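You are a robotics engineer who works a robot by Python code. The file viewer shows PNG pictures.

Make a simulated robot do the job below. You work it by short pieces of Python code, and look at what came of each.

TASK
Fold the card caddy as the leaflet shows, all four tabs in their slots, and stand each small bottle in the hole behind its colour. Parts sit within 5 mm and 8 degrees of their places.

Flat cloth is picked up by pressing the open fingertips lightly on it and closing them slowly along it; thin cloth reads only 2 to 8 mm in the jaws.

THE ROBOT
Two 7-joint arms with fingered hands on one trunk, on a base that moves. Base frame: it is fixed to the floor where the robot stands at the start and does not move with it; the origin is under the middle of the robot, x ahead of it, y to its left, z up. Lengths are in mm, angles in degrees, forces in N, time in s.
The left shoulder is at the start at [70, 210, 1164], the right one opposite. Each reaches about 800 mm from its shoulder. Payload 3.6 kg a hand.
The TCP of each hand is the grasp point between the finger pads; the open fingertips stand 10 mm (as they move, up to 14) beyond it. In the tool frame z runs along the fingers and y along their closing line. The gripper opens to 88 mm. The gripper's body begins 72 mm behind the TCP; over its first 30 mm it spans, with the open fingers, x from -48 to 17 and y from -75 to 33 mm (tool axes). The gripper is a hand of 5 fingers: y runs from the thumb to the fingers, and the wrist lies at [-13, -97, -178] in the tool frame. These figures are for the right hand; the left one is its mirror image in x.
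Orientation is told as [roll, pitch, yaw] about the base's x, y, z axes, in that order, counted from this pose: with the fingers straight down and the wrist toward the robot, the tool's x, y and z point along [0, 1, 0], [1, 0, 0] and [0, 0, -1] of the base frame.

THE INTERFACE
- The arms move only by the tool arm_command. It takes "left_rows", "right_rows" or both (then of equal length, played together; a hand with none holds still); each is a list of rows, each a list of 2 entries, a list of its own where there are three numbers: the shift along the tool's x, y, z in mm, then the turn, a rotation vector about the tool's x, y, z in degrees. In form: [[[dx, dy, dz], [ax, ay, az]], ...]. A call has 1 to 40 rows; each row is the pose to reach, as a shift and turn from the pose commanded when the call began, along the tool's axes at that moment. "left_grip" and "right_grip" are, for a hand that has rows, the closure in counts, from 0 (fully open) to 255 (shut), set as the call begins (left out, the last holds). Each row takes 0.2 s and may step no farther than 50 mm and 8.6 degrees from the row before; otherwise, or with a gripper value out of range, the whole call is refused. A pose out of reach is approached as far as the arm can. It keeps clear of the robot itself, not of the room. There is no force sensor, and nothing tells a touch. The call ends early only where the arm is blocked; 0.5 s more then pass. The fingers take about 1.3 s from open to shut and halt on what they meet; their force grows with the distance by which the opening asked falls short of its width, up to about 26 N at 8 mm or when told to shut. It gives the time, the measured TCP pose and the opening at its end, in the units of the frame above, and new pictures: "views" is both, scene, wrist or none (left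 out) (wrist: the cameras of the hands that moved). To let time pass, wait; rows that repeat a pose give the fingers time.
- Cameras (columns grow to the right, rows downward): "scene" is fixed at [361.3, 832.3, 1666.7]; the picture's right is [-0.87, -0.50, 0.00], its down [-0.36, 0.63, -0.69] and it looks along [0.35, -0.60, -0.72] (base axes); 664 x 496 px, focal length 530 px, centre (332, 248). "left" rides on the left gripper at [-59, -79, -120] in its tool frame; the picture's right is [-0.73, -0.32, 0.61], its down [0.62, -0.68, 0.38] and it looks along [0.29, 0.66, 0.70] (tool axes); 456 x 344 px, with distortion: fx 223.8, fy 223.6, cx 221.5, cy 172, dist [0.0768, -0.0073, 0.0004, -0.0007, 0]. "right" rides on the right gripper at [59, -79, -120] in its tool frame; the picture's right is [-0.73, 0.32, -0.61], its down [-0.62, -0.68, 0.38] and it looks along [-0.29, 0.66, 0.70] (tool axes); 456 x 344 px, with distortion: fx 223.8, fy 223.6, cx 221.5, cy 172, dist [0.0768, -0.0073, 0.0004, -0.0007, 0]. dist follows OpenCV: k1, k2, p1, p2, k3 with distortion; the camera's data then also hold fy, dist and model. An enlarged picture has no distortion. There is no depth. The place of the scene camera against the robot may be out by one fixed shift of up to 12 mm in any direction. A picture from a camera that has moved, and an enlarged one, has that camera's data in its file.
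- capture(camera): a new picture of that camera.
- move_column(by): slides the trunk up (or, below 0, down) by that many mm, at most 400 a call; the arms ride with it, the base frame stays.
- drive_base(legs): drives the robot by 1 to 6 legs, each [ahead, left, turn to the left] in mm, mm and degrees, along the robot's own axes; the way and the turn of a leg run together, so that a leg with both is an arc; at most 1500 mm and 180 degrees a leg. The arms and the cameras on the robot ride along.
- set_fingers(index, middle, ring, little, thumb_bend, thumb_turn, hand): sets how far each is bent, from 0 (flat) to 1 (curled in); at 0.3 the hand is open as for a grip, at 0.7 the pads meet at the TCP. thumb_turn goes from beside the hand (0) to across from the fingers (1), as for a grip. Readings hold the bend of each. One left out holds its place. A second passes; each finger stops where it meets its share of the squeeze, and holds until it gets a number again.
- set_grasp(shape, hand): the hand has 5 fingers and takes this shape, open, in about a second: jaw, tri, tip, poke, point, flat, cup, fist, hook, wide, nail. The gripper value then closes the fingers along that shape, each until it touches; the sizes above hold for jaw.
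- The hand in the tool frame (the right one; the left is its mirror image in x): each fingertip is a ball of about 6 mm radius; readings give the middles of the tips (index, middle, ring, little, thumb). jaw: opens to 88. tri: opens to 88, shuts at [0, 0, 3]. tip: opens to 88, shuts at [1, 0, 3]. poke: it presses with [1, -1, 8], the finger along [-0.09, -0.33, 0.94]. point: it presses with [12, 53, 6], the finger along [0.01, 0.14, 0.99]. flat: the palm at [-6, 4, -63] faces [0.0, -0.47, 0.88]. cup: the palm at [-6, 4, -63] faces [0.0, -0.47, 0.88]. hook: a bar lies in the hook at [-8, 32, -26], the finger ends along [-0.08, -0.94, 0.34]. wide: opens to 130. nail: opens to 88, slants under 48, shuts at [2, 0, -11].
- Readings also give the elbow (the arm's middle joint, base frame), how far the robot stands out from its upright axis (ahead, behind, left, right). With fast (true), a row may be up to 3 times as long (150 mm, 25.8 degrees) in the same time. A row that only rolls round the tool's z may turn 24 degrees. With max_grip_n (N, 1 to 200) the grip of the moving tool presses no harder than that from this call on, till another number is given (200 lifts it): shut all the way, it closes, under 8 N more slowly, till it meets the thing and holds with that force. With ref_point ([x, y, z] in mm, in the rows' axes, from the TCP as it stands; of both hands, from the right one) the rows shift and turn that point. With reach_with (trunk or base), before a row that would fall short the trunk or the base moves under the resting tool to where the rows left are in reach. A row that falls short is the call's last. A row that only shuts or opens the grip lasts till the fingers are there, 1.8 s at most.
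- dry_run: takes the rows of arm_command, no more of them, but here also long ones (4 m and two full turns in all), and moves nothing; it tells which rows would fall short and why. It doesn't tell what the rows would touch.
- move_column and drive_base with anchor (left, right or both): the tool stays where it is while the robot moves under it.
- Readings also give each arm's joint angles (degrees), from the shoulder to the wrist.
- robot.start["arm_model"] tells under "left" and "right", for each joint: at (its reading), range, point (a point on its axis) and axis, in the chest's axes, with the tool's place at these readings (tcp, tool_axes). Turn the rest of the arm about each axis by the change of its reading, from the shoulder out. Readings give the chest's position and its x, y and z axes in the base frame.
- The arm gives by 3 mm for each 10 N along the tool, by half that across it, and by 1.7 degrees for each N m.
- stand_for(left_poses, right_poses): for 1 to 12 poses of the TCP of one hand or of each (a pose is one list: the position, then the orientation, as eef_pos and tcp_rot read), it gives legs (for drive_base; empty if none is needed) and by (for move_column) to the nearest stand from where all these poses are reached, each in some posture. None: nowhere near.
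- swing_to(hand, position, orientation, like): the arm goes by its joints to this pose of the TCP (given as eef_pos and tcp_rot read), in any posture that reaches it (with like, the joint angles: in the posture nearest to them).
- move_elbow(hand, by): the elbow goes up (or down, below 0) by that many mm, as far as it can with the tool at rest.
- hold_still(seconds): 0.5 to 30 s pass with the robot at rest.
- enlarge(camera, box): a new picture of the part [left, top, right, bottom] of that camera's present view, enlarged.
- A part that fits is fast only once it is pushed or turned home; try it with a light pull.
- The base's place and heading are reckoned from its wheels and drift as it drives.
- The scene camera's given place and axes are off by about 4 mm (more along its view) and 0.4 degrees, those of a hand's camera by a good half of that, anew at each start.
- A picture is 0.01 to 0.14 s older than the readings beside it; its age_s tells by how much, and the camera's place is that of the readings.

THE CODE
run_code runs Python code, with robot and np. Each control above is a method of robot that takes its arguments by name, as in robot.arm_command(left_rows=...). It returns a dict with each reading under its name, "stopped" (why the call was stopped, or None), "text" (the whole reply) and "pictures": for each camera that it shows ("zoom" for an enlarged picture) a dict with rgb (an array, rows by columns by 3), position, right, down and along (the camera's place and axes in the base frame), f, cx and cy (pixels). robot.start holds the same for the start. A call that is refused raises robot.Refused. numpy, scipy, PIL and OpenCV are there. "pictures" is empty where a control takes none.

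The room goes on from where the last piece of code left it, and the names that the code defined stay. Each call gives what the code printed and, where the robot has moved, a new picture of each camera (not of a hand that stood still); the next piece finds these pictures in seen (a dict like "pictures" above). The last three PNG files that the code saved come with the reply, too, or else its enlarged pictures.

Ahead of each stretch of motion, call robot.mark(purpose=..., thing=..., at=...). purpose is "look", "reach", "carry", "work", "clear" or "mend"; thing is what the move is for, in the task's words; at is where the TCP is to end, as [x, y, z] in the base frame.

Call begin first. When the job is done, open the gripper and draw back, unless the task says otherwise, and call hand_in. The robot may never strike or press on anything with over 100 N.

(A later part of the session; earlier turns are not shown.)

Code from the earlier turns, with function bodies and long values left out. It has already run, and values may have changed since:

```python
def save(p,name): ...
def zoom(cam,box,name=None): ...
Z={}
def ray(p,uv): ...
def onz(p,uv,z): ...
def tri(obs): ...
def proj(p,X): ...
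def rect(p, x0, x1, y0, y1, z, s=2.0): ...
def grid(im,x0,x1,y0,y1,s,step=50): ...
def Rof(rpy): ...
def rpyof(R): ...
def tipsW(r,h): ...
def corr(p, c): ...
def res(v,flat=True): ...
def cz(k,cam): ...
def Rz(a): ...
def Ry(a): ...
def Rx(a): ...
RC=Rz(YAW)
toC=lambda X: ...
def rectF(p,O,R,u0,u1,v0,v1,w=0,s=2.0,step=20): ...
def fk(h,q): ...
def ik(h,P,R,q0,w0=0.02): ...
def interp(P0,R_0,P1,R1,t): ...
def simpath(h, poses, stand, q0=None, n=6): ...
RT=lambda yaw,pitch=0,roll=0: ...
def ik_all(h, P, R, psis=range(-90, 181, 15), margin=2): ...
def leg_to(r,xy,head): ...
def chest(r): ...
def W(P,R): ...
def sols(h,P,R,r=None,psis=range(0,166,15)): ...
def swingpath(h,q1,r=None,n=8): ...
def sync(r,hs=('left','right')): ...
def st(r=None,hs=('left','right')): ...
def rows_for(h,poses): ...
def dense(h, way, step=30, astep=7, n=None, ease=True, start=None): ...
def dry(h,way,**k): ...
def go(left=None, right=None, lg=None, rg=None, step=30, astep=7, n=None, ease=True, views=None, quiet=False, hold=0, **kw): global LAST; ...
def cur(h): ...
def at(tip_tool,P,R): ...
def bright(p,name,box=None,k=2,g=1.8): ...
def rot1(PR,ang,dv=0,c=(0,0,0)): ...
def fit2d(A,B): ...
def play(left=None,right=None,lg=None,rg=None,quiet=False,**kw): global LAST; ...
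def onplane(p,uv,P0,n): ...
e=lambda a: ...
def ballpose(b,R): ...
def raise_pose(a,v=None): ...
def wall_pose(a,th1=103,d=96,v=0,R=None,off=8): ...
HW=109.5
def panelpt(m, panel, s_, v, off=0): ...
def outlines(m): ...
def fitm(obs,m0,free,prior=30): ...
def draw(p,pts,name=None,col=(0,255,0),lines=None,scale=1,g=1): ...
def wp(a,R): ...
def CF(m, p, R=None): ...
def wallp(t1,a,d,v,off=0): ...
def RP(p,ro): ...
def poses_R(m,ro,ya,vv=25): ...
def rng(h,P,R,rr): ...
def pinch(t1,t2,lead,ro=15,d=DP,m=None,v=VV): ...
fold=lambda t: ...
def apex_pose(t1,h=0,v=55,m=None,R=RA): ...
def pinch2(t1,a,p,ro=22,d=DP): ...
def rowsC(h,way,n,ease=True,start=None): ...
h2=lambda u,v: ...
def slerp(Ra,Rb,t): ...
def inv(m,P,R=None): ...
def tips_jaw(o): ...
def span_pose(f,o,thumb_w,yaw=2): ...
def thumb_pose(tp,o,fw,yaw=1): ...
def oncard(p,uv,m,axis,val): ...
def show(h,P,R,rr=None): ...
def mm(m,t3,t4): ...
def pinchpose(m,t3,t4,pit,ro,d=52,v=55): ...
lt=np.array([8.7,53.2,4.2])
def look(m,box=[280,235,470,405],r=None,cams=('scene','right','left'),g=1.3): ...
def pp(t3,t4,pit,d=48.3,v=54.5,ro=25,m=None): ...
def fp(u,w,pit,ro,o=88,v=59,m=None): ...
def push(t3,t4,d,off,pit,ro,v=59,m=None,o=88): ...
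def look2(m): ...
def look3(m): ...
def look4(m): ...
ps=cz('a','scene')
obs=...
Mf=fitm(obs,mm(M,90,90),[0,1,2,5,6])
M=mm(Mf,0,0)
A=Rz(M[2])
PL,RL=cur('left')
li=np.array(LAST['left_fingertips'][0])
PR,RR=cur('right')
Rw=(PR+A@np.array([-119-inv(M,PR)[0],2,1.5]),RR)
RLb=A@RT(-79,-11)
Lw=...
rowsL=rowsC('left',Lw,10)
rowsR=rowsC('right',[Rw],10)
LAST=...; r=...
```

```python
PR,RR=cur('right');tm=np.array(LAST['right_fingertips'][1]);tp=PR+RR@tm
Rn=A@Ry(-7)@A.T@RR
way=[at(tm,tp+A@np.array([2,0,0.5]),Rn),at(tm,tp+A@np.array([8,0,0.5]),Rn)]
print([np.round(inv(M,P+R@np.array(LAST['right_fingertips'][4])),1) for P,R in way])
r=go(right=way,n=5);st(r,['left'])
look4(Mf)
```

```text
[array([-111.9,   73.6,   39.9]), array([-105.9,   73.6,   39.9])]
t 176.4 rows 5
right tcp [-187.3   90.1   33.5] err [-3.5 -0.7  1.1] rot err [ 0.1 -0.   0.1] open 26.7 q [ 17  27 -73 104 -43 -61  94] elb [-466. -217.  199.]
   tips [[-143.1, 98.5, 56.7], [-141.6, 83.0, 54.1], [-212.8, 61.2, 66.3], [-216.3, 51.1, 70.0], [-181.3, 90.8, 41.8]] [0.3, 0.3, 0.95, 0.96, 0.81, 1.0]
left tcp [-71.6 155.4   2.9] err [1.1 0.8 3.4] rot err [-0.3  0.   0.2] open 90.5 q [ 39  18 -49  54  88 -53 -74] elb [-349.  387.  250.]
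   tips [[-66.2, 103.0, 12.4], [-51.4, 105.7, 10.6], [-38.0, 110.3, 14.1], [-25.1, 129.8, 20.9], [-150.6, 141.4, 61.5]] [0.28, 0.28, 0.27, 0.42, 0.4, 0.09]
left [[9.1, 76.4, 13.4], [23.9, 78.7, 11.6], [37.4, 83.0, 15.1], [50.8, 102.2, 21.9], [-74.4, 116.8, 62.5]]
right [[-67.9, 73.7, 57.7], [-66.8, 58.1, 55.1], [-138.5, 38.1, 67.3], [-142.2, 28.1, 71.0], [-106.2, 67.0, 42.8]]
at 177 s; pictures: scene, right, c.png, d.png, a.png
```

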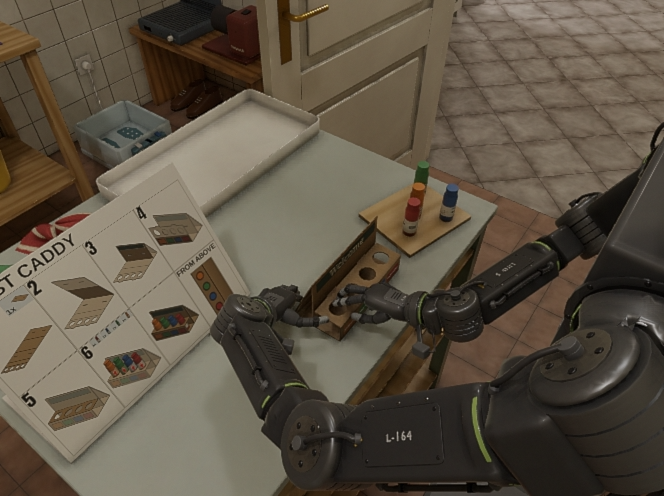

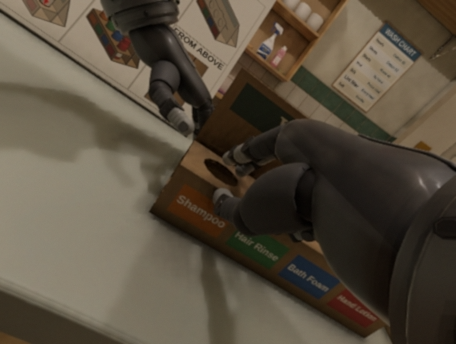

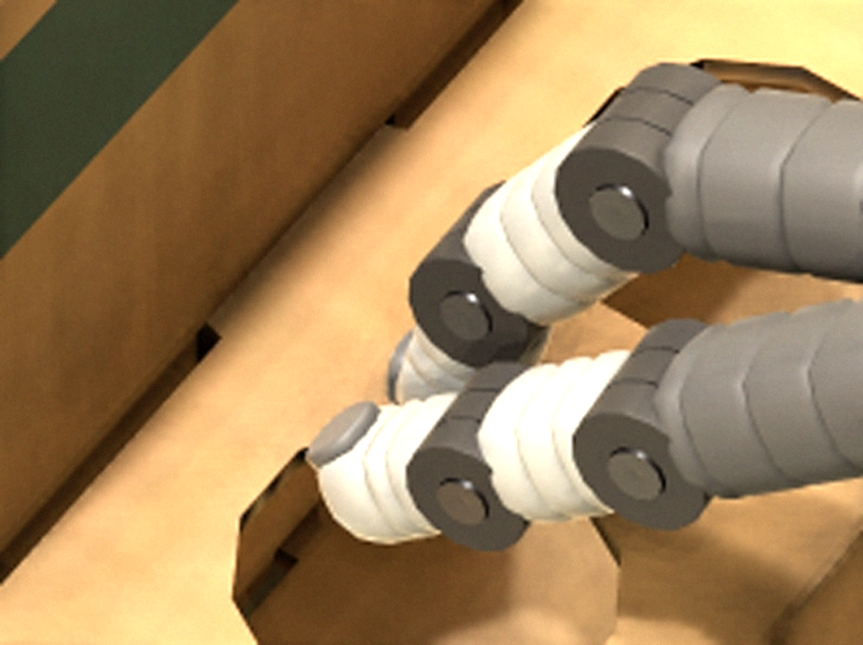

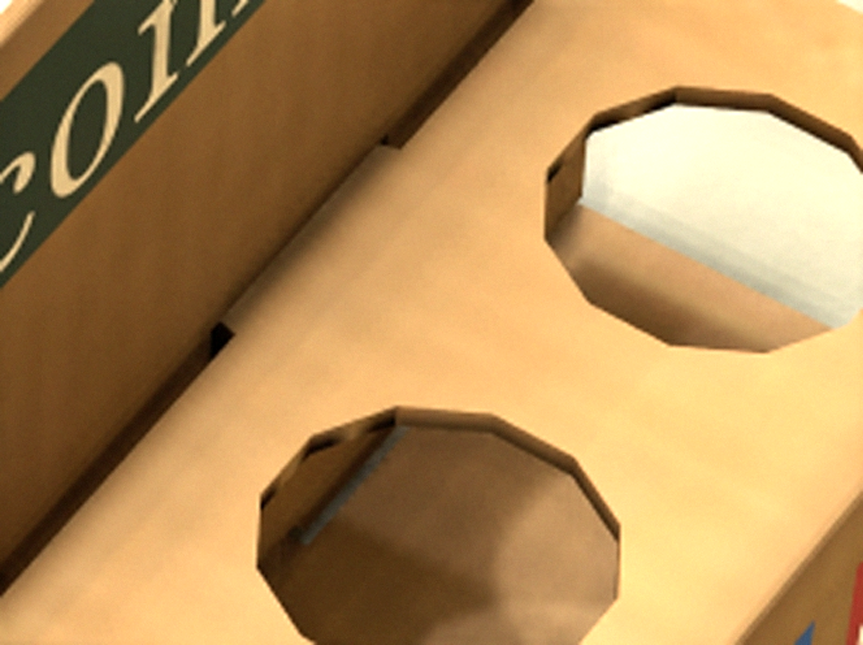

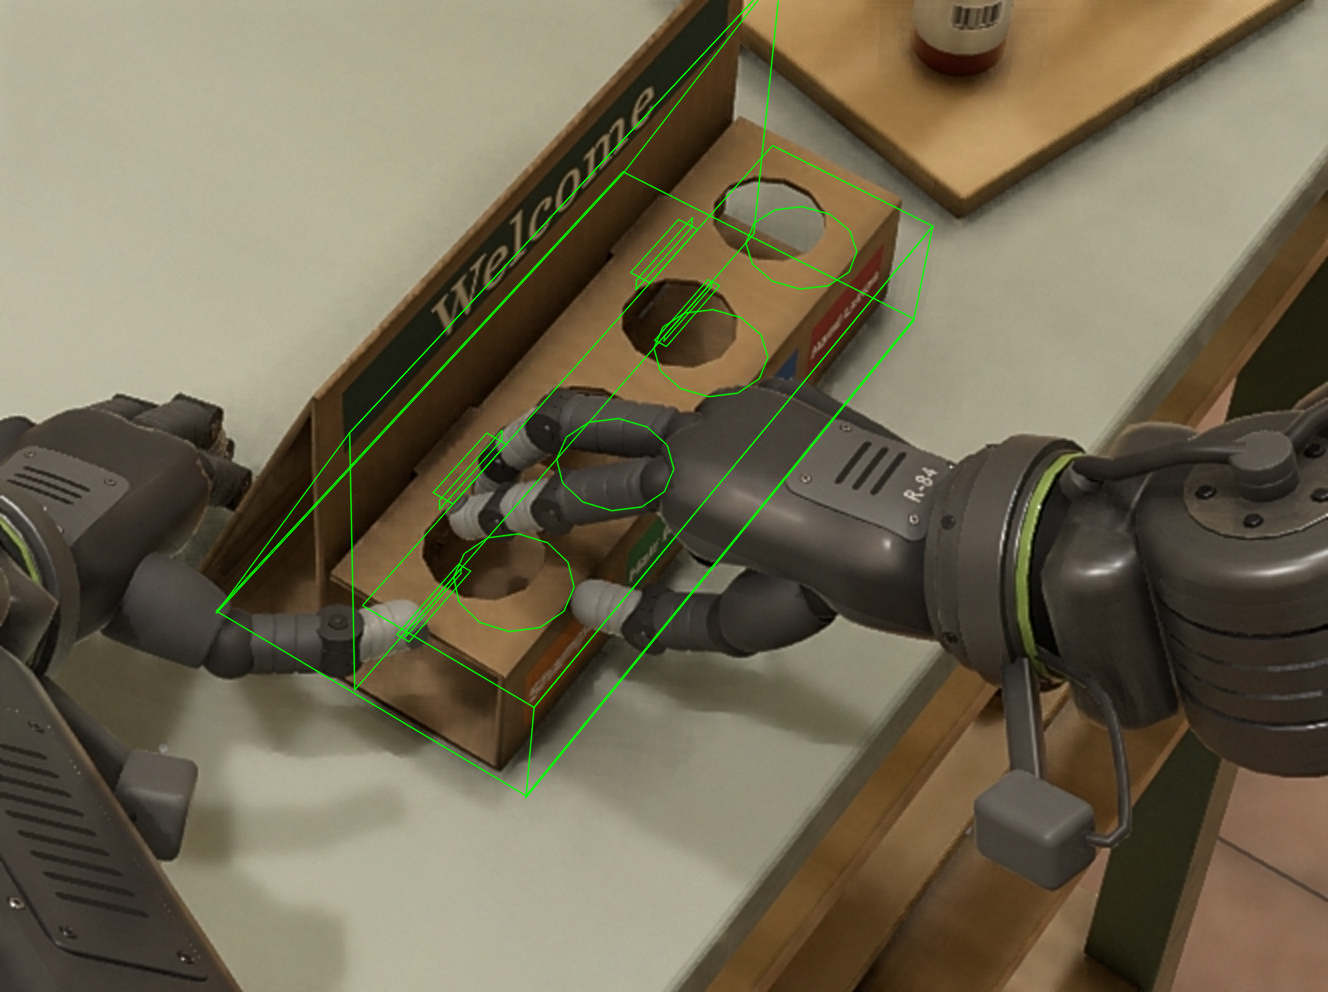

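```python
Z['l1']=robot.capture(camera='left')['pictures']['left']
draw(cz('l1','left'),[],'l.png',lines=outlines(Mf),scale=2,g=1.6)
Z['l2']=zoom('left',[190,0,400,200]);draw(cz('l2','left'),[],'l2.png',scale=2.4,g=2.2)
Z['r1']=robot.capture(camera='right')['pictures']['right']
draw(cz('r1','right'),[],'r.png',lines=outlines(Mf),scale=2,g=1.6)
print(LAST['chest'] if 'chest' in LAST else [k for k in LAST])
```

```text
['stopped', 'text', 'time', 'left_eef_pos', 'left_tcp_rot', 'left_opening', 'left_shape', 'left_bend', 'left_fingertips', 'left_joint angles', 'left_elbow', 'right_eef_pos', 'right_tcp_rot', 'right_opening', 'right_shape', 'right_bend', 'right_fingertips', 'right_joint angles', 'right_elbow', "right joints allow a turn about the tool's z of", 'trunk travel left (down, up)', 'robot x, y, heading', 'stands out', 'chest position', 'chest axes', 'pictures']
at 177 s; pictures: l.png, l2.png, r.png
```

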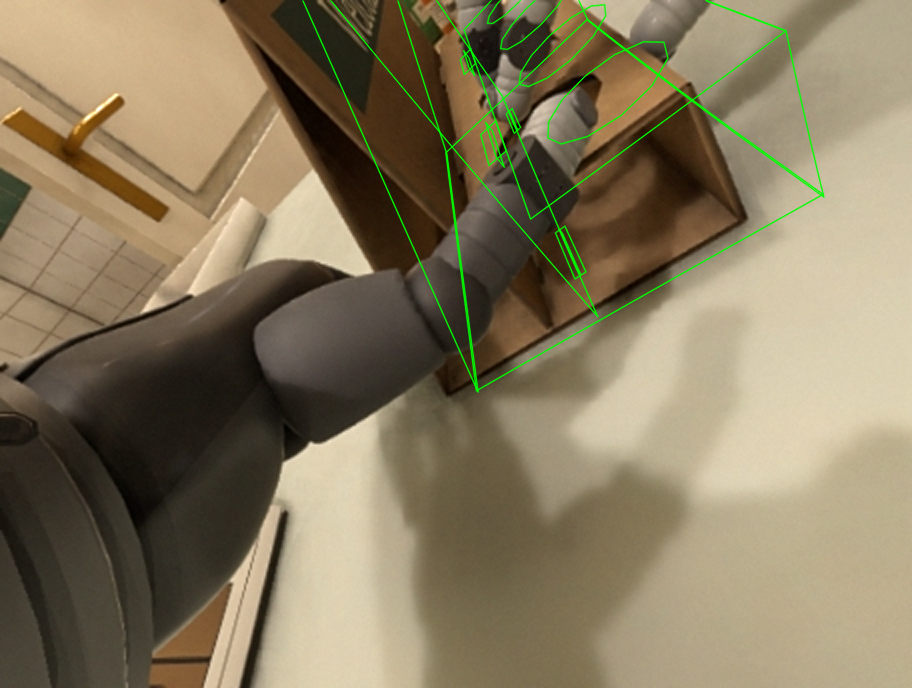

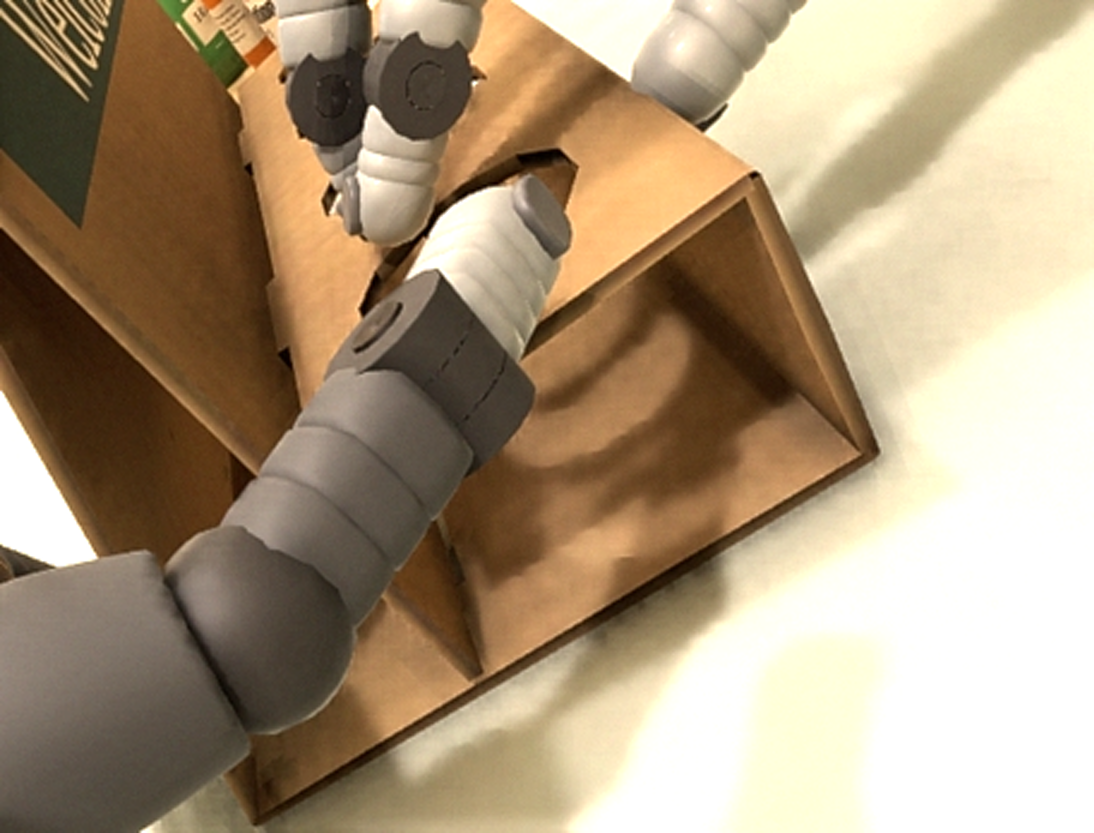

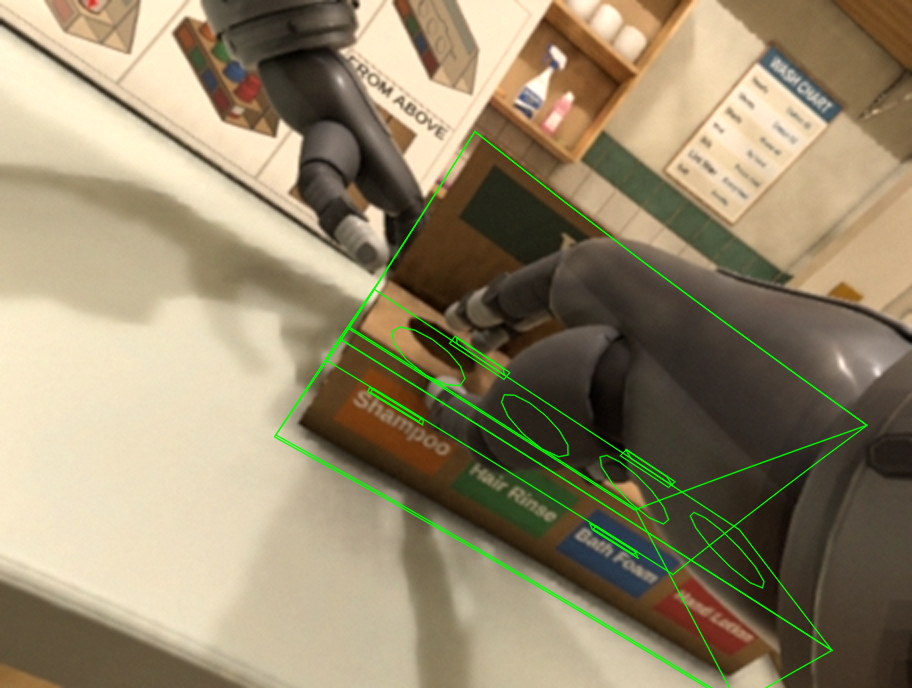

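```python
PR,RR=cur('right')
r=play(right=[(PR+[0,0,-d],RR) for d in (1.5,3,4.2)]);st(r,['left'])
look4(Mf)
Z['l2']=zoom('left',[190,0,400,200]);draw(cz('l2','left'),[],'l2.png',scale=2.4,g=2.2)
```

```text
t 177.8
right tcp [-187.3   89.6   28.3] err [-3.5 -1.2  0.1] rot err [ 0.1 -0.1  0.2] open 21.9 q [ 17  27 -73 103 -44 -60  95] elb [-467. -218.  199.]
   tips [[-143.2, 98.1, 51.6], [-139.0, 83.3, 51.6], [-212.8, 60.7, 61.0], [-216.3, 50.5, 64.8], [-178.8, 92.6, 40.9]] [0.3, 0.27, 0.95, 0.96, 0.85, 1.0]
left tcp [-71.2 155.9   3.3] err [1.6 1.4 3.8] rot err [-0.3 -0.2  0.8] open 90.7 q [ 39  18 -49  55  88 -52 -73] elb [-348.  387.  250.]
   tips [[-64.0, 106.2, 11.1], [-50.5, 106.5, 11.0], [-37.1, 111.2, 14.6], [-24.5, 130.9, 21.5], [-150.2, 141.1, 61.6]] [0.28, 0.28, 0.27, 0.42, 0.4, 0.09]
left [[11.4, 79.5, 12.1], [24.9, 79.5, 12.0], [38.4, 83.9, 15.6], [51.5, 103.2, 22.5], [-74.0, 116.4, 62.6]]
right [[-68.0, 73.3, 52.6], [-64.2, 58.4, 52.6], [-138.5, 37.6, 62.0], [-142.3, 27.5, 65.8], [-103.7, 68.7, 41.9]]
at 178 s; pictures: scene, right, d.png, a.png, l2.png
```

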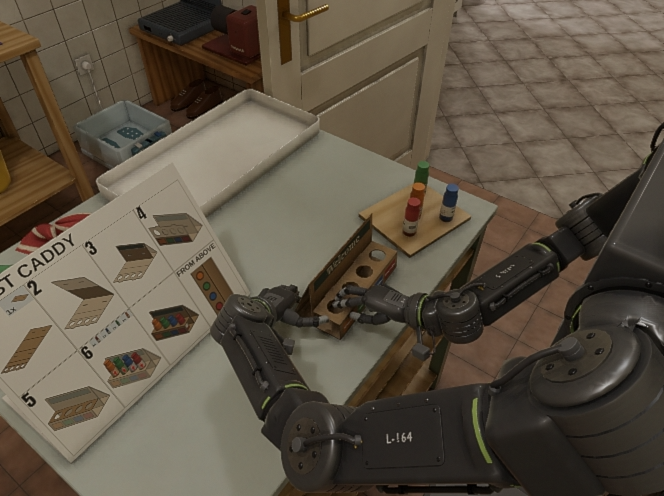

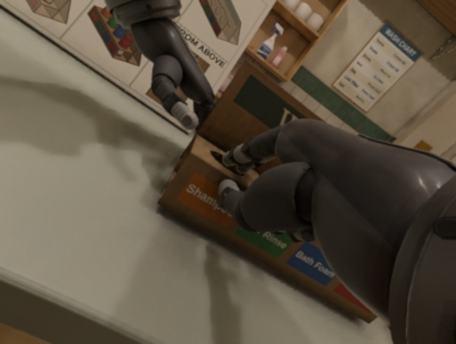

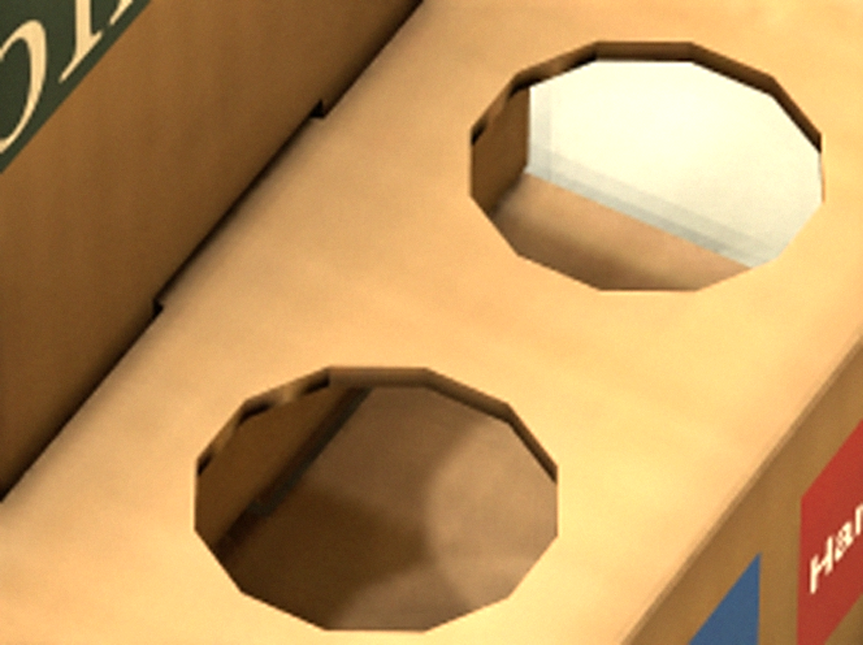

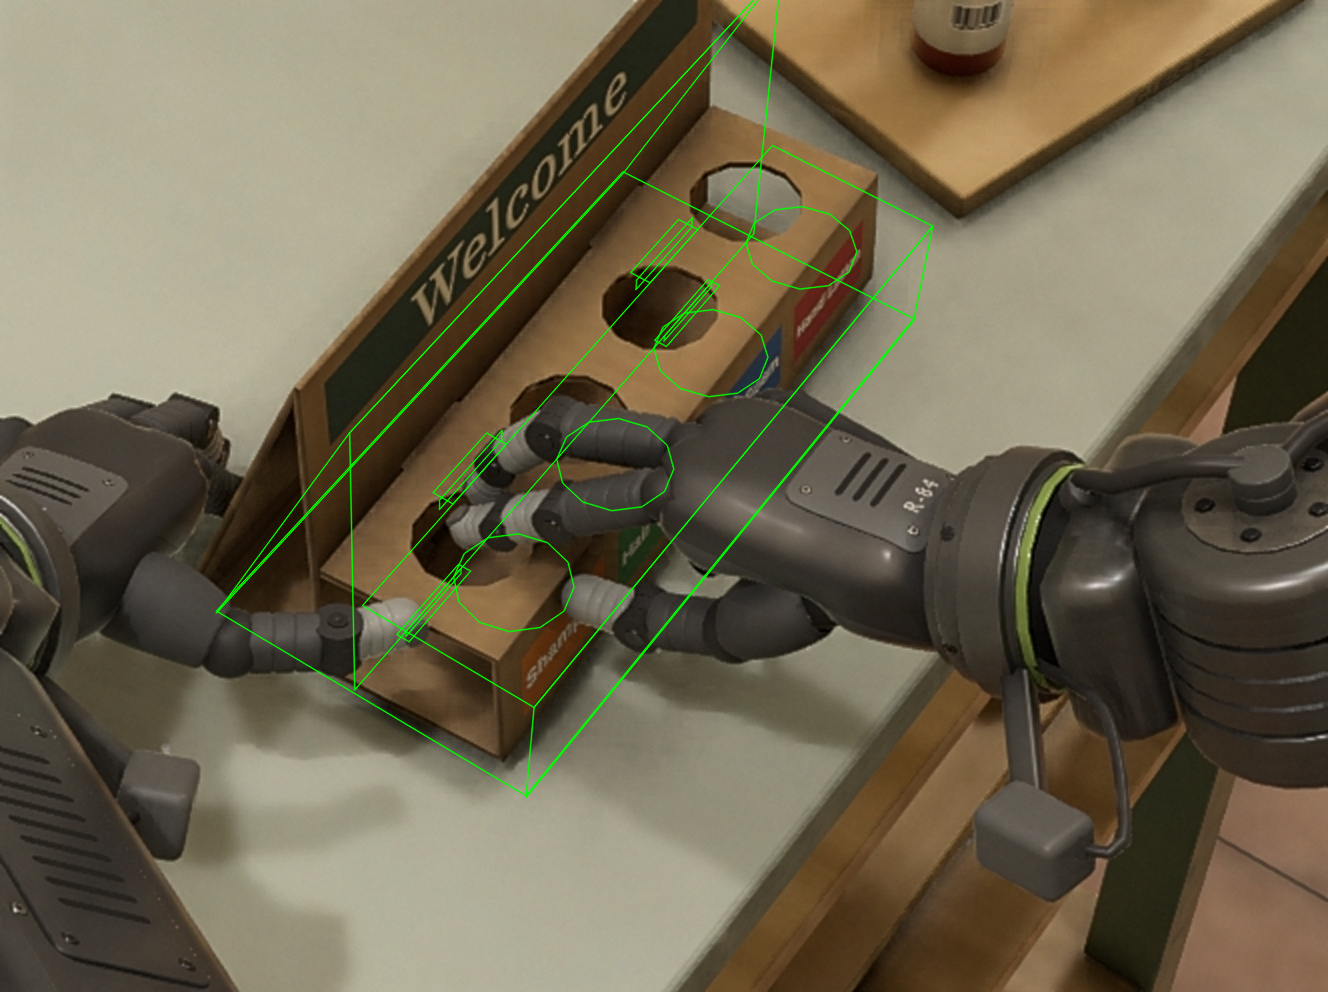

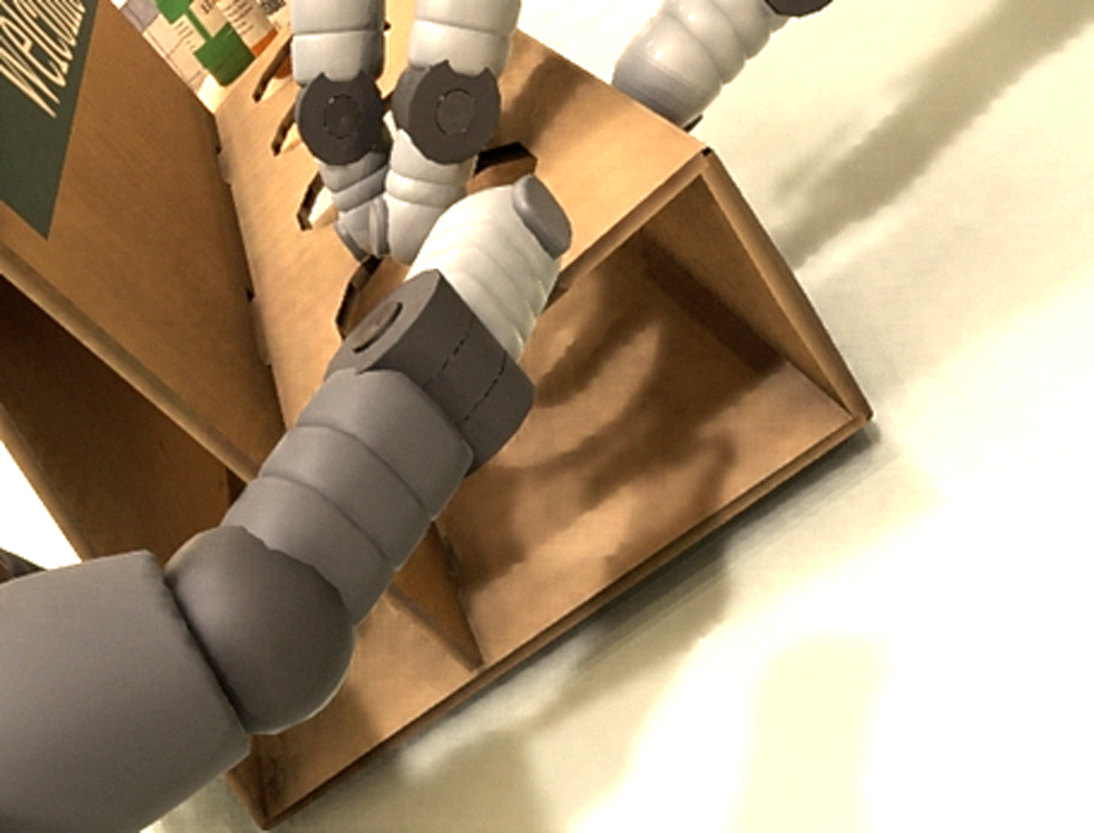

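```python
PR,RR=cur('right')
rows=[(PR+A@np.array([du,0,dw]),RR) for du,dw in ((-2,0),(-5,0),(-8,0.5),(-11,1.5),(-15,3),(-18,4))]
robot.mark(purpose='clear',thing='front of the caddy',at=W(*rows[-1])[0].round().tolist())
r=play(right=rows);st(r,['left'])
look4(Mf)
Z['l2']=zoom('left',[190,0,400,200]);draw(cz('l2','left'),[],'l2.png',scale=2.4,g=2.2)
```

```text
t 179.5
right tcp [-201.3   90.9   30.9] err [ 0.5  0.5 -1.3] rot err [-0.   0.1  0.2] open 26.6 q [ 15  27 -73 105 -45 -62  94] elb [-473. -222.  198.]
   tips [[-157.1, 99.3, 54.0], [-155.5, 84.1, 51.3], [-226.7, 62.0, 63.8], [-230.2, 51.9, 67.6], [-195.7, 93.1, 39.2]] [0.3, 0.3, 0.95, 0.96, 0.81, 1.0]
left tcp [-72.6 154.8   0. ] err [0.2 0.3 0.5] rot err [ 0.2 -0.1  0. ] open 86.1 q [ 39  18 -49  55  87 -53 -74] elb [-348.  386.  250.]
   tips [[-71.6, 109.2, 4.5], [-52.5, 105.1, 7.3], [-39.1, 109.6, 10.9], [-26.2, 129.0, 17.9], [-151.8, 140.6, 58.2]] [0.33, 0.28, 0.27, 0.42, 0.4, 0.09]
left [[3.8, 82.7, 5.5], [22.8, 78.1, 8.3], [36.3, 82.3, 11.9], [49.7, 101.4, 18.9], [-75.5, 116.0, 59.2]]
right [[-81.8, 74.9, 55.0], [-80.6, 59.6, 52.3], [-152.4, 39.2, 64.8], [-156.1, 29.2, 68.6], [-120.6, 69.6, 40.2]]
at 180 s; pictures: scene, right, left, d.png, a.png, l2.png
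```

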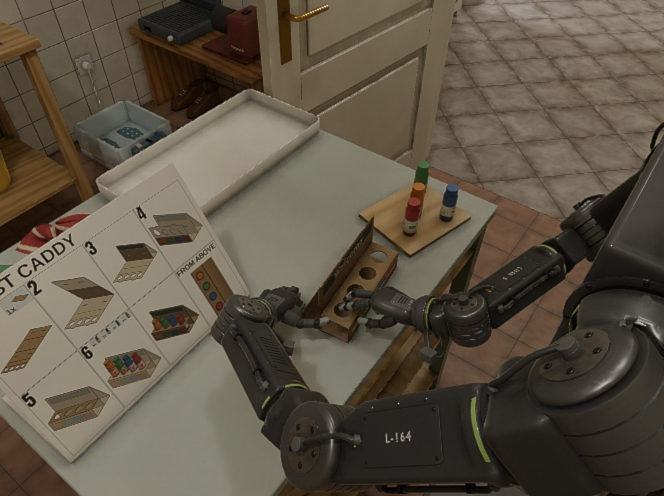

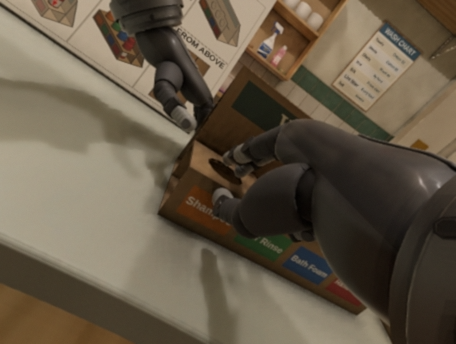

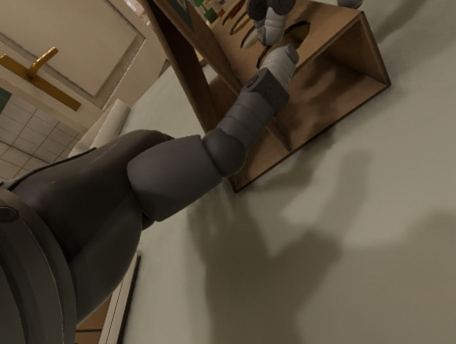

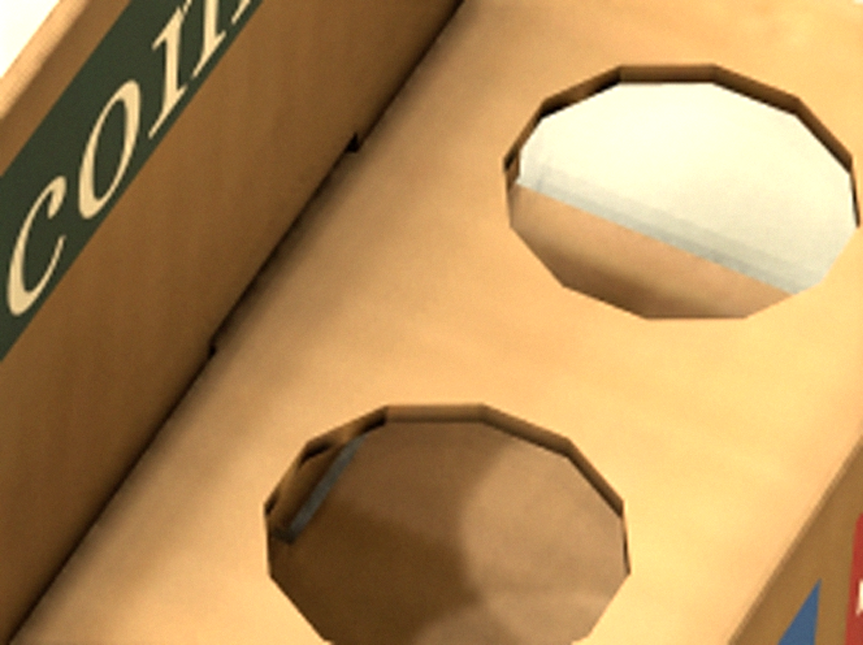

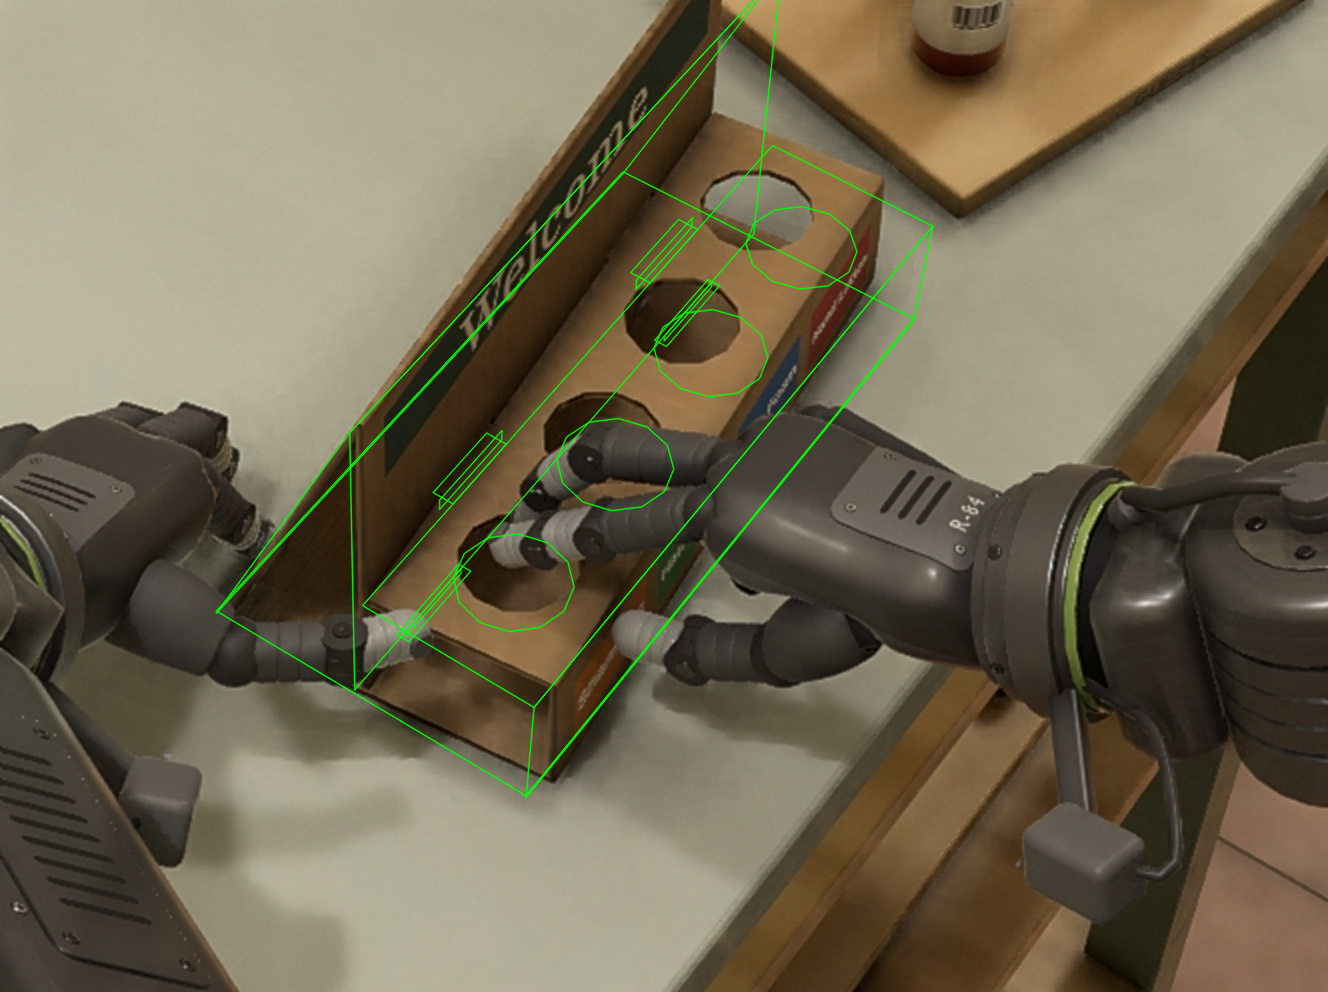

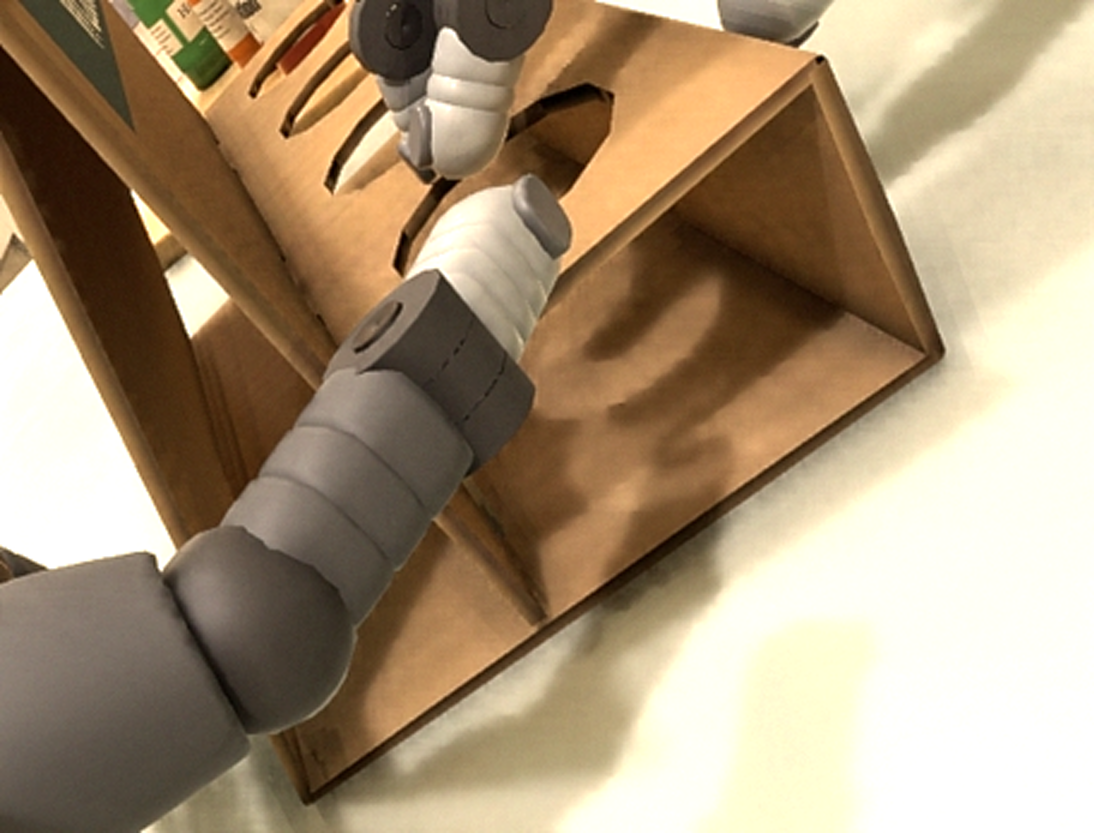

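```python
ps=cz('a','scene')
obs=[(ps,h2(359,425),'back',130.5,HW),(ps,h2(554,686),'front',45.5,HW),(ps,h2(715,113),'shelf',58.9,-HW,1),(ps,h2(885,181),'front',45.5,-HW),(ps,h2(552,779),'base',110.5,HW),(ps,h2(757,210),'shelf',28.3,-78,1),(ps,h2(682,321),'shelf',28.3,-26,1)]
Mf=fitm(obs,mm(M,90,90),[0,1,2]);M=mm(Mf,0,0);A=Rz(M[2])
pb=cz('b','scene')
def onw(p,uv,w):
    o,d=ray(p,uv);o=toC(o);d=d@RC;return o+d*(w-o[2])/d[2]
tops={'red':(433,546),'orange':(486,380),'green':(539,139),'blue':(858,392)}
B={k:onw(pb,h2(*uv),99) for k,uv in tops.items()};print(B)
def circ(c,r,n=25): return [W(np.array(c)+[r*np.cos(a),r*np.sin(a),0],np.eye(3))[0] for a in np.linspace(0,2*np.pi,n)]
def bottle(top,ax=np.array([0,0,1.])):
    return [circ(top-ax*d,r) for d,r in ((0,13),(13.5,13),(23,15.5),(90,15.5))]
draw(pb,[],'b.png',lines=bottle(B['red'])+bottle(B['blue']),scale=2,g=1.5)
for psi in (-30,-40,-50,-60):
    for ro in (25,35,45):
        out=[]
        for v in (78,26,-78):
            P=CF(M,[-82.2,v,64]);R=Rz(M[2]+psi)@RP(0,ro)
            S=[(p_,q) for p_,q,E in sols('right',P,R,LAST,psis=range(0,166,15)) if q[5]<0 and q[5]>-76]
            out.append('%d-%d'%(S[0][0],S[-1][0])+str(np.round(min(S,key=lambda x:abs(x[0]-30))[1]).astype(int).tolist()) if S else '--')
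        print(psi,ro,*out)
```

```text
fit [-64.7  29.5   7.2 112.8 157.2  90.   90. ] max px 1.9
{'red': array([-132.49, -192.21,   99.  ]), 'orange': array([-115.59, -241.54,   99.  ]), 'green': array([ -85.16, -315.79,   99.  ]), 'blue': array([-176.24, -282.75,   99.  ])}
-30 25 0-120[16, 17, -52, 106, -9, -72, 88] 0-120[10, 21, -42, 109, -5, -68, 80] 0-120[1, 24, -20, 110, 8, -61, 60]
-30 35 0-105[11, 20, -49, 107, -9, -60, 92] 0-105[5, 23, -38, 110, -3, -55, 83] 0-120[-3, 23, -15, 109, 15, -50, 58]
-30 45 0-90[7, 22, -46, 106, -11, -47, 98] 0-105[1, 24, -34, 108, -1, -42, 85] 0-105[-7, 22, -11, 107, 26, -39, 52]
-40 25 0-15[9, 8, -44, 105, -21, -76, 87] 0-120[12, 20, -46, 109, -12, -75, 92] 0-120[2, 24, -25, 111, -2, -66, 75]
-40 35 0-105[13, 19, -54, 106, -17, -68, 106] 0-105[7, 23, -44, 110, -13, -63, 98] 0-120[-3, 24, -20, 111, 1, -53, 76]
-40 45 0-120[9, 21, -52, 106, -22, -56, 114] 0-90[3, 24, -41, 109, -17, -50, 105] 0-105[-8, 23, -16, 109, 6, -40, 76]
-50 25 -- 0-0[0, 0, -29, 107, -29, -73, 80] 0-120[4, 23, -30, 111, -10, -72, 88]
-50 35 0-15[7, 9, -47, 104, -28, -72, 105] 0-45[10, 21, -49, 109, -20, -72, 110] 0-105[-2, 24, -26, 112, -11, -60, 93]
-50 45 0-45[12, 19, -58, 105, -29, -68, 126] 0-75[6, 23, -48, 108, -26, -61, 119] 0-90[-6, 24, -23, 111, -12, -47, 98]
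-60 25 135-135[92, -8, -144, 99, 50, -72, -169] -- 0-0[-3, 1, -14, 110, -26, -71, 75]
-60 35 0-0[1, -1, -40, 101, -40, -74, 106] 0-0[-3, 2, -32, 106, -36, -69, 99] 0-60[1, 24, -32, 111, -19, -69, 106]
-60 45 0-15[6, 10, -51, 102, -39, -72, 125] 0-30[10, 21, -54, 107, -31, -72, 130] 0-90[-4, 25, -30, 111, -24, -57, 115]
at 180 s; pictures: b.png
```

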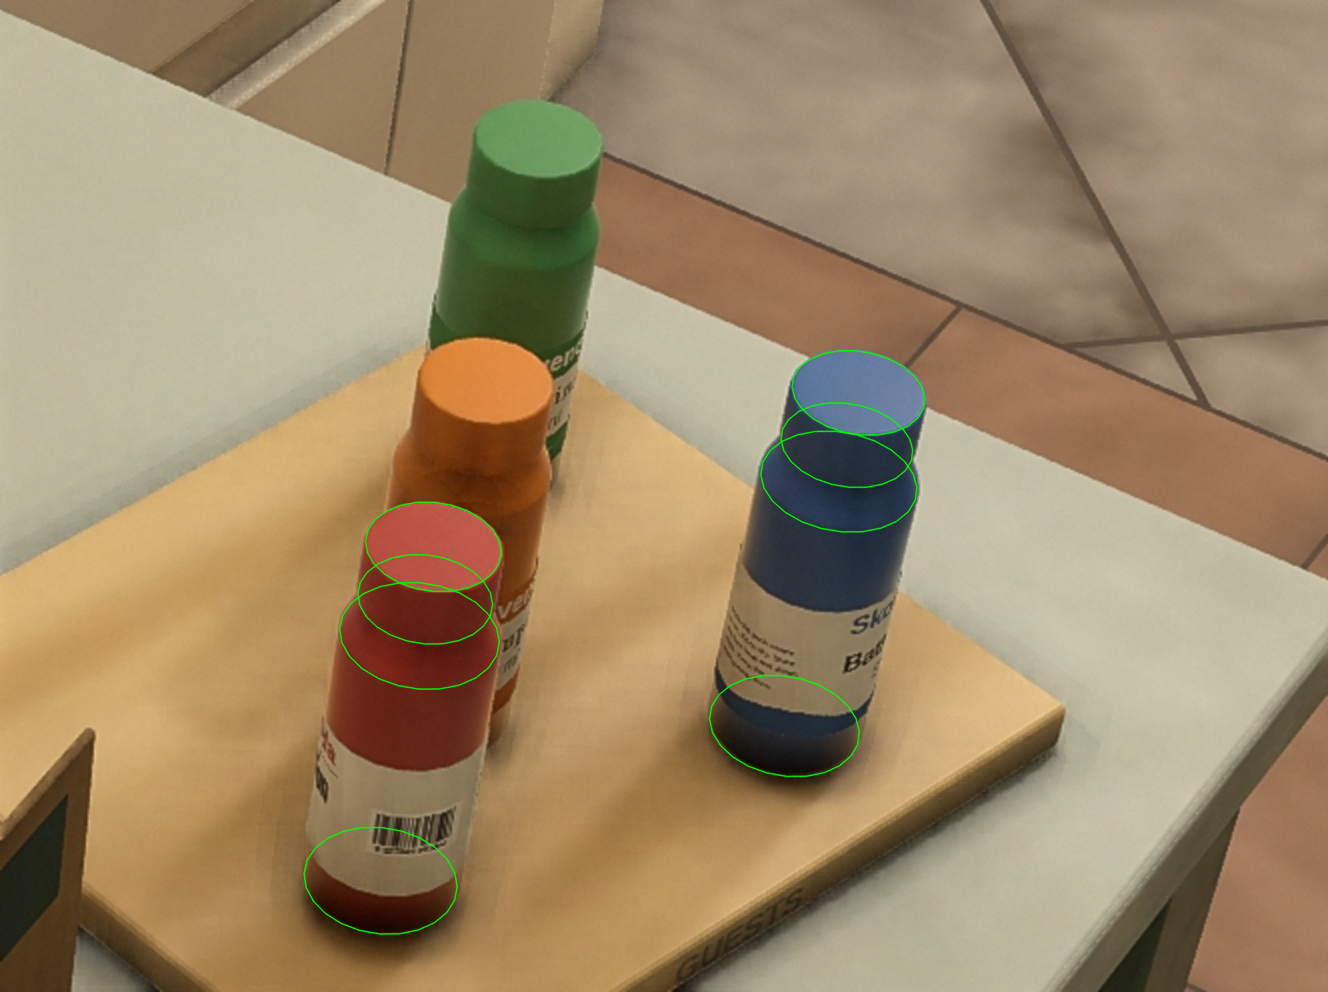

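```python
print(LAST['left_shape'],LAST['right_shape'])
pl=cz('l1','left');PLm=np.array(LAST['left_eef_pos']);RLm=Rof(LAST['left_tcp_rot'])
def campix(h,P,R,X):
    c=np.array([-59 if h=='left' else 59,-79,-120.]);s_=1 if h=='left' else -1
    rt=np.array([-0.73,-0.32*s_,0.61*s_]);dn=np.array([0.62*s_,-0.68,0.38]);al=np.array([0.29*s_,0.66,0.70])
    d=R.T@(np.array(X)-P)-c;return np.round([221.5+224*d@rt/(d@al),172+224*d@dn/(d@al),np.linalg.norm(d)]).astype(int).tolist()
for yaw,pit,pos in [(-55,-20,(-60,195,40)),(-50,-25,(-50,200,35)),(-45,-25,(-40,195,30)),(-45,-35,(-40,195,35)),(-60,-35,(-40,200,35))]:
    P=CF(M,pos);R=RT(yaw,pit)
    print(yaw,pit,rng('left',P,R,LAST),[campix('left',P,R,CF(M,[-82,v,55])) for v in (78,26,-78)],'cam',np.round(inv(M,P+R@np.array([-59,-79,-120.]))),'thumb',np.round(inv(M,P+R@np.array(LAST['left_fingertips'][4]))),'mid C',np.round(P+R@lt))
PC=np.array([0,0,6.]);ROB=33
def bp(xy,w,psi): return at(PC,[xy[0],xy[1],w],Rz(psi)@RP(0,ROB))
for k in ('orange','green','blue','red'):
    print(k,[(psi,rng('right',*bp(B[k],91,psi),LAST)) for psi in (0,-15,-30,-45,-60)])
for v in (78,26,-26,-78):
    h=CF(M,[-82.2,v,0])
    print(v,[(psi,rng('right',*bp(h,83,M[2]+psi),LAST),rng('right',*bp(h,145,M[2]+psi),LAST)) for psi in (-38,-42,-46,-52)])
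```

```text
fingers fingers
-55 -20 0-135(10) [[265, 92, 221], [272, 66, 267], [281, 32, 364]] cam [-166.  269.  126.] thumb [-137.  169.   97.] mid C [-112.  178.   53.]
-50 -25 0-135(10) [[286, 80, 217], [296, 55, 265], [310, 22, 363]] cam [-166.  271.  110.] thumb [-127.  171.   91.] mid C [-101.  189.   53.]
-45 -25 0-135(10) [[302, 65, 201], [315, 37, 248], [333, -1, 347]] cam [-162.  255.  105.] thumb [-114.  160.   86.] mid C [-87. 189.  48.]
-45 -35 0-135(10) [[312, 82, 208], [328, 59, 256], [349, 27, 355]] cam [-168.  264.   88.] thumb [-120.  167.   87.] mid C [-90. 192.  61.]
-60 -35 0-120(8) [[287, 98, 234], [293, 84, 284], [302, 66, 385]] cam [-146.  300.   88.] thumb [-124.  194.   87.] mid C [-99. 187.  61.]
orange [(0, '30-105(6)'), (-15, '15-120(8)'), (-30, '0-120(9)'), (-45, '0-120(9)'), (-60, '0-120(9)')]
green [(0, '30-105(6)'), (-15, '15-135(8)'), (-30, '0-120(9)'), (-45, '0-120(9)'), (-60, '0-120(9)')]
blue [(0, '45-105(5)'), (-15, '30-120(7)'), (-30, '15-150(9)'), (-45, '0-120(9)'), (-60, '0-120(9)')]
red [(0, '30-105(6)'), (-15, '15-120(8)'), (-30, '0-120(9)'), (-45, '0-120(9)'), (-60, '0-105(8)')]
78 [(-38, '0-105(5)', '--'), (-42, '0-15(2)', '--'), (-46, '0-15(2)', '135-135(1)'), (-52, '0-0(1)', '135-135(1)')]
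26 [(-38, '0-105(8)', '0-105(2)'), (-42, '0-105(8)', '--'), (-46, '0-30(3)', '--'), (-52, '0-15(2)', '135-135(1)')]
-26 [(-38, '0-120(9)', '0-120(9)'), (-42, '0-105(8)', '0-120(5)'), (-46, '0-105(8)', '0-105(2)'), (-52, '0-30(3)', '--')]
-78 [(-38, '0-120(9)', '0-120(9)'), (-42, '0-120(9)', '0-120(9)'), (-46, '0-105(8)', '0-120(9)'), (-52, '0-105(8)', '0-105(2)')]
at 180 s; pictures: none, as the robot has not moved
```

```python
print(LAST['trunk travel left (down, up)'])
def shifted(d):
    r=dict(LAST);r['chest position']=(np.array(LAST['chest position'])+RC@np.array(d,float)).tolist();return r
def q6(P,R,rr):
    S=[(p_,q) for p_,q,E in sols('right',P,R,rr,psis=(15,45,75)) if q[5]<0]
    return [int(q[5]) for p_,q in S], (int(S[0][1][3]) if S else None)
h=CF(M,[-82.2,78,0])
for ROB in (33,38,43):
  for d in [(0,0,0),(0,0,80),(0,0,140),(0,90,0)]:
    rr=shifted(d)
    print(ROB,d,'hi',q6(*bp(h,145,M[2]-42),rr),'lo',q6(*bp(h,83,M[2]-42),rr),'green',q6(*bp(B['green'],91,-35),rr))
```

```text
[-829.0, 111.0]
33 (0, 0, 0) hi ([], None) lo ([-72], 110) green ([-61, -47, -31], 87)
33 (0, 0, 80) hi ([-69, -76], 107) lo ([-58, -67, -71], 96) green ([-48, -35, -21], 72)
33 (0, 0, 140) hi ([-59, -67, -72], 96) lo ([-48, -58, -64], 82) green ([-38, -26, -13], 56)
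33 (0, 90, 0) hi ([-77, -78], 126) lo ([-65, -69, -71], 117) green ([-61, -47, -30], 69)
38 (0, 0, 0) hi ([-77], 120) lo ([-66, -74, -78], 111) green ([-59, -44, -26], 85)
38 (0, 0, 80) hi ([-63, -71, -76], 108) lo ([-52, -62, -68], 96) green ([-47, -33, -17], 70)
38 (0, 0, 140) hi ([-53, -62, -69], 96) lo ([-43, -53, -61], 82) green ([-38, -25, -12], 52)
38 (0, 90, 0) hi ([-71, -73, -74], 126) lo ([-58, -63, -67], 117) green ([-60, -45, -28], 66)
43 (0, 0, 0) hi ([-71, -78], 120) lo ([-60, -68, -74], 111) green ([-57, -41, -22], 83)
43 (0, 0, 80) hi ([-56, -66, -72], 108) lo ([-46, -57, -66], 95) green ([-46, -31, -15], 67)
43 (0, 0, 140) hi ([-46, -57, -66], 96) lo ([-37, -49, -58], 81) green ([-39, -26, -15], 47)
43 (0, 90, 0) hi ([-64, -67, -69], 126) lo ([-51, -56, -62], 117) green ([-59, -44, -28], 63)
at 180 s; pictures: none, as the robot has not moved
```

```python
ROB=34
for h in ('left','right'): print(h,np.round([inv(M,toC(t)) for t in tipsW(LAST,h)],1).tolist())
robot.mark(purpose='clear',thing='card caddy',at=(np.array(LAST['right_eef_pos'])+[0,0,90]).round().tolist())
r=robot.move_column(by=90);LAST=r;sync(r);st(r)
look4(Mf)
```

```text
left [[3.1, 80.0, 5.5], [21.6, 73.5, 8.3], [35.5, 76.3, 11.9], [50.7, 94.0, 18.9], [-72.4, 121.1, 59.2]]
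right [[-82.8, 80.9, 55.0], [-83.2, 65.5, 52.3], [-156.6, 52.6, 64.8], [-161.3, 43.0, 68.6], [-122.0, 79.6, 40.2]]
left tcp [-72.9 154.3  89.3] err [0. 0. 0.] rot err [0. 0. 0.] open 86.1 q [ 39  18 -51  55  89 -52 -74] elb [-349.  392.  342.]
   tips [[-72.5, 107.9, 94.6], [-52.9, 104.6, 96.6], [-39.4, 109.1, 100.2], [-26.5, 128.5, 107.2], [-152.1, 140.0, 147.5]] [0.32, 0.28, 0.27, 0.42, 0.4, 0.09]
right tcp [-202.1   90.1  121. ] err [0. 0. 0.] rot err [0. 0. 0.] open 26.6 q [ 15  28 -74 105 -45 -62  95] elb [-475. -221.  287.]
   tips [[-157.9, 98.5, 144.1], [-156.3, 83.3, 141.4], [-227.5, 61.2, 153.9], [-231.0, 51.1, 157.7], [-196.5, 92.3, 129.3]] [0.3, 0.3, 0.95, 0.96, 0.81, 1.0]
left [[2.1, 78.8, 95.6], [21.2, 73.0, 97.6], [35.1, 75.8, 101.2], [50.3, 93.5, 108.2], [-72.8, 120.6, 148.5]]
right [[-83.7, 80.2, 145.1], [-84.1, 64.8, 142.4], [-157.5, 51.9, 154.9], [-162.2, 42.3, 158.7], [-122.9, 78.9, 130.3]]
at 181 s; pictures: scene, right, left, c.png, d.png, a.png
```

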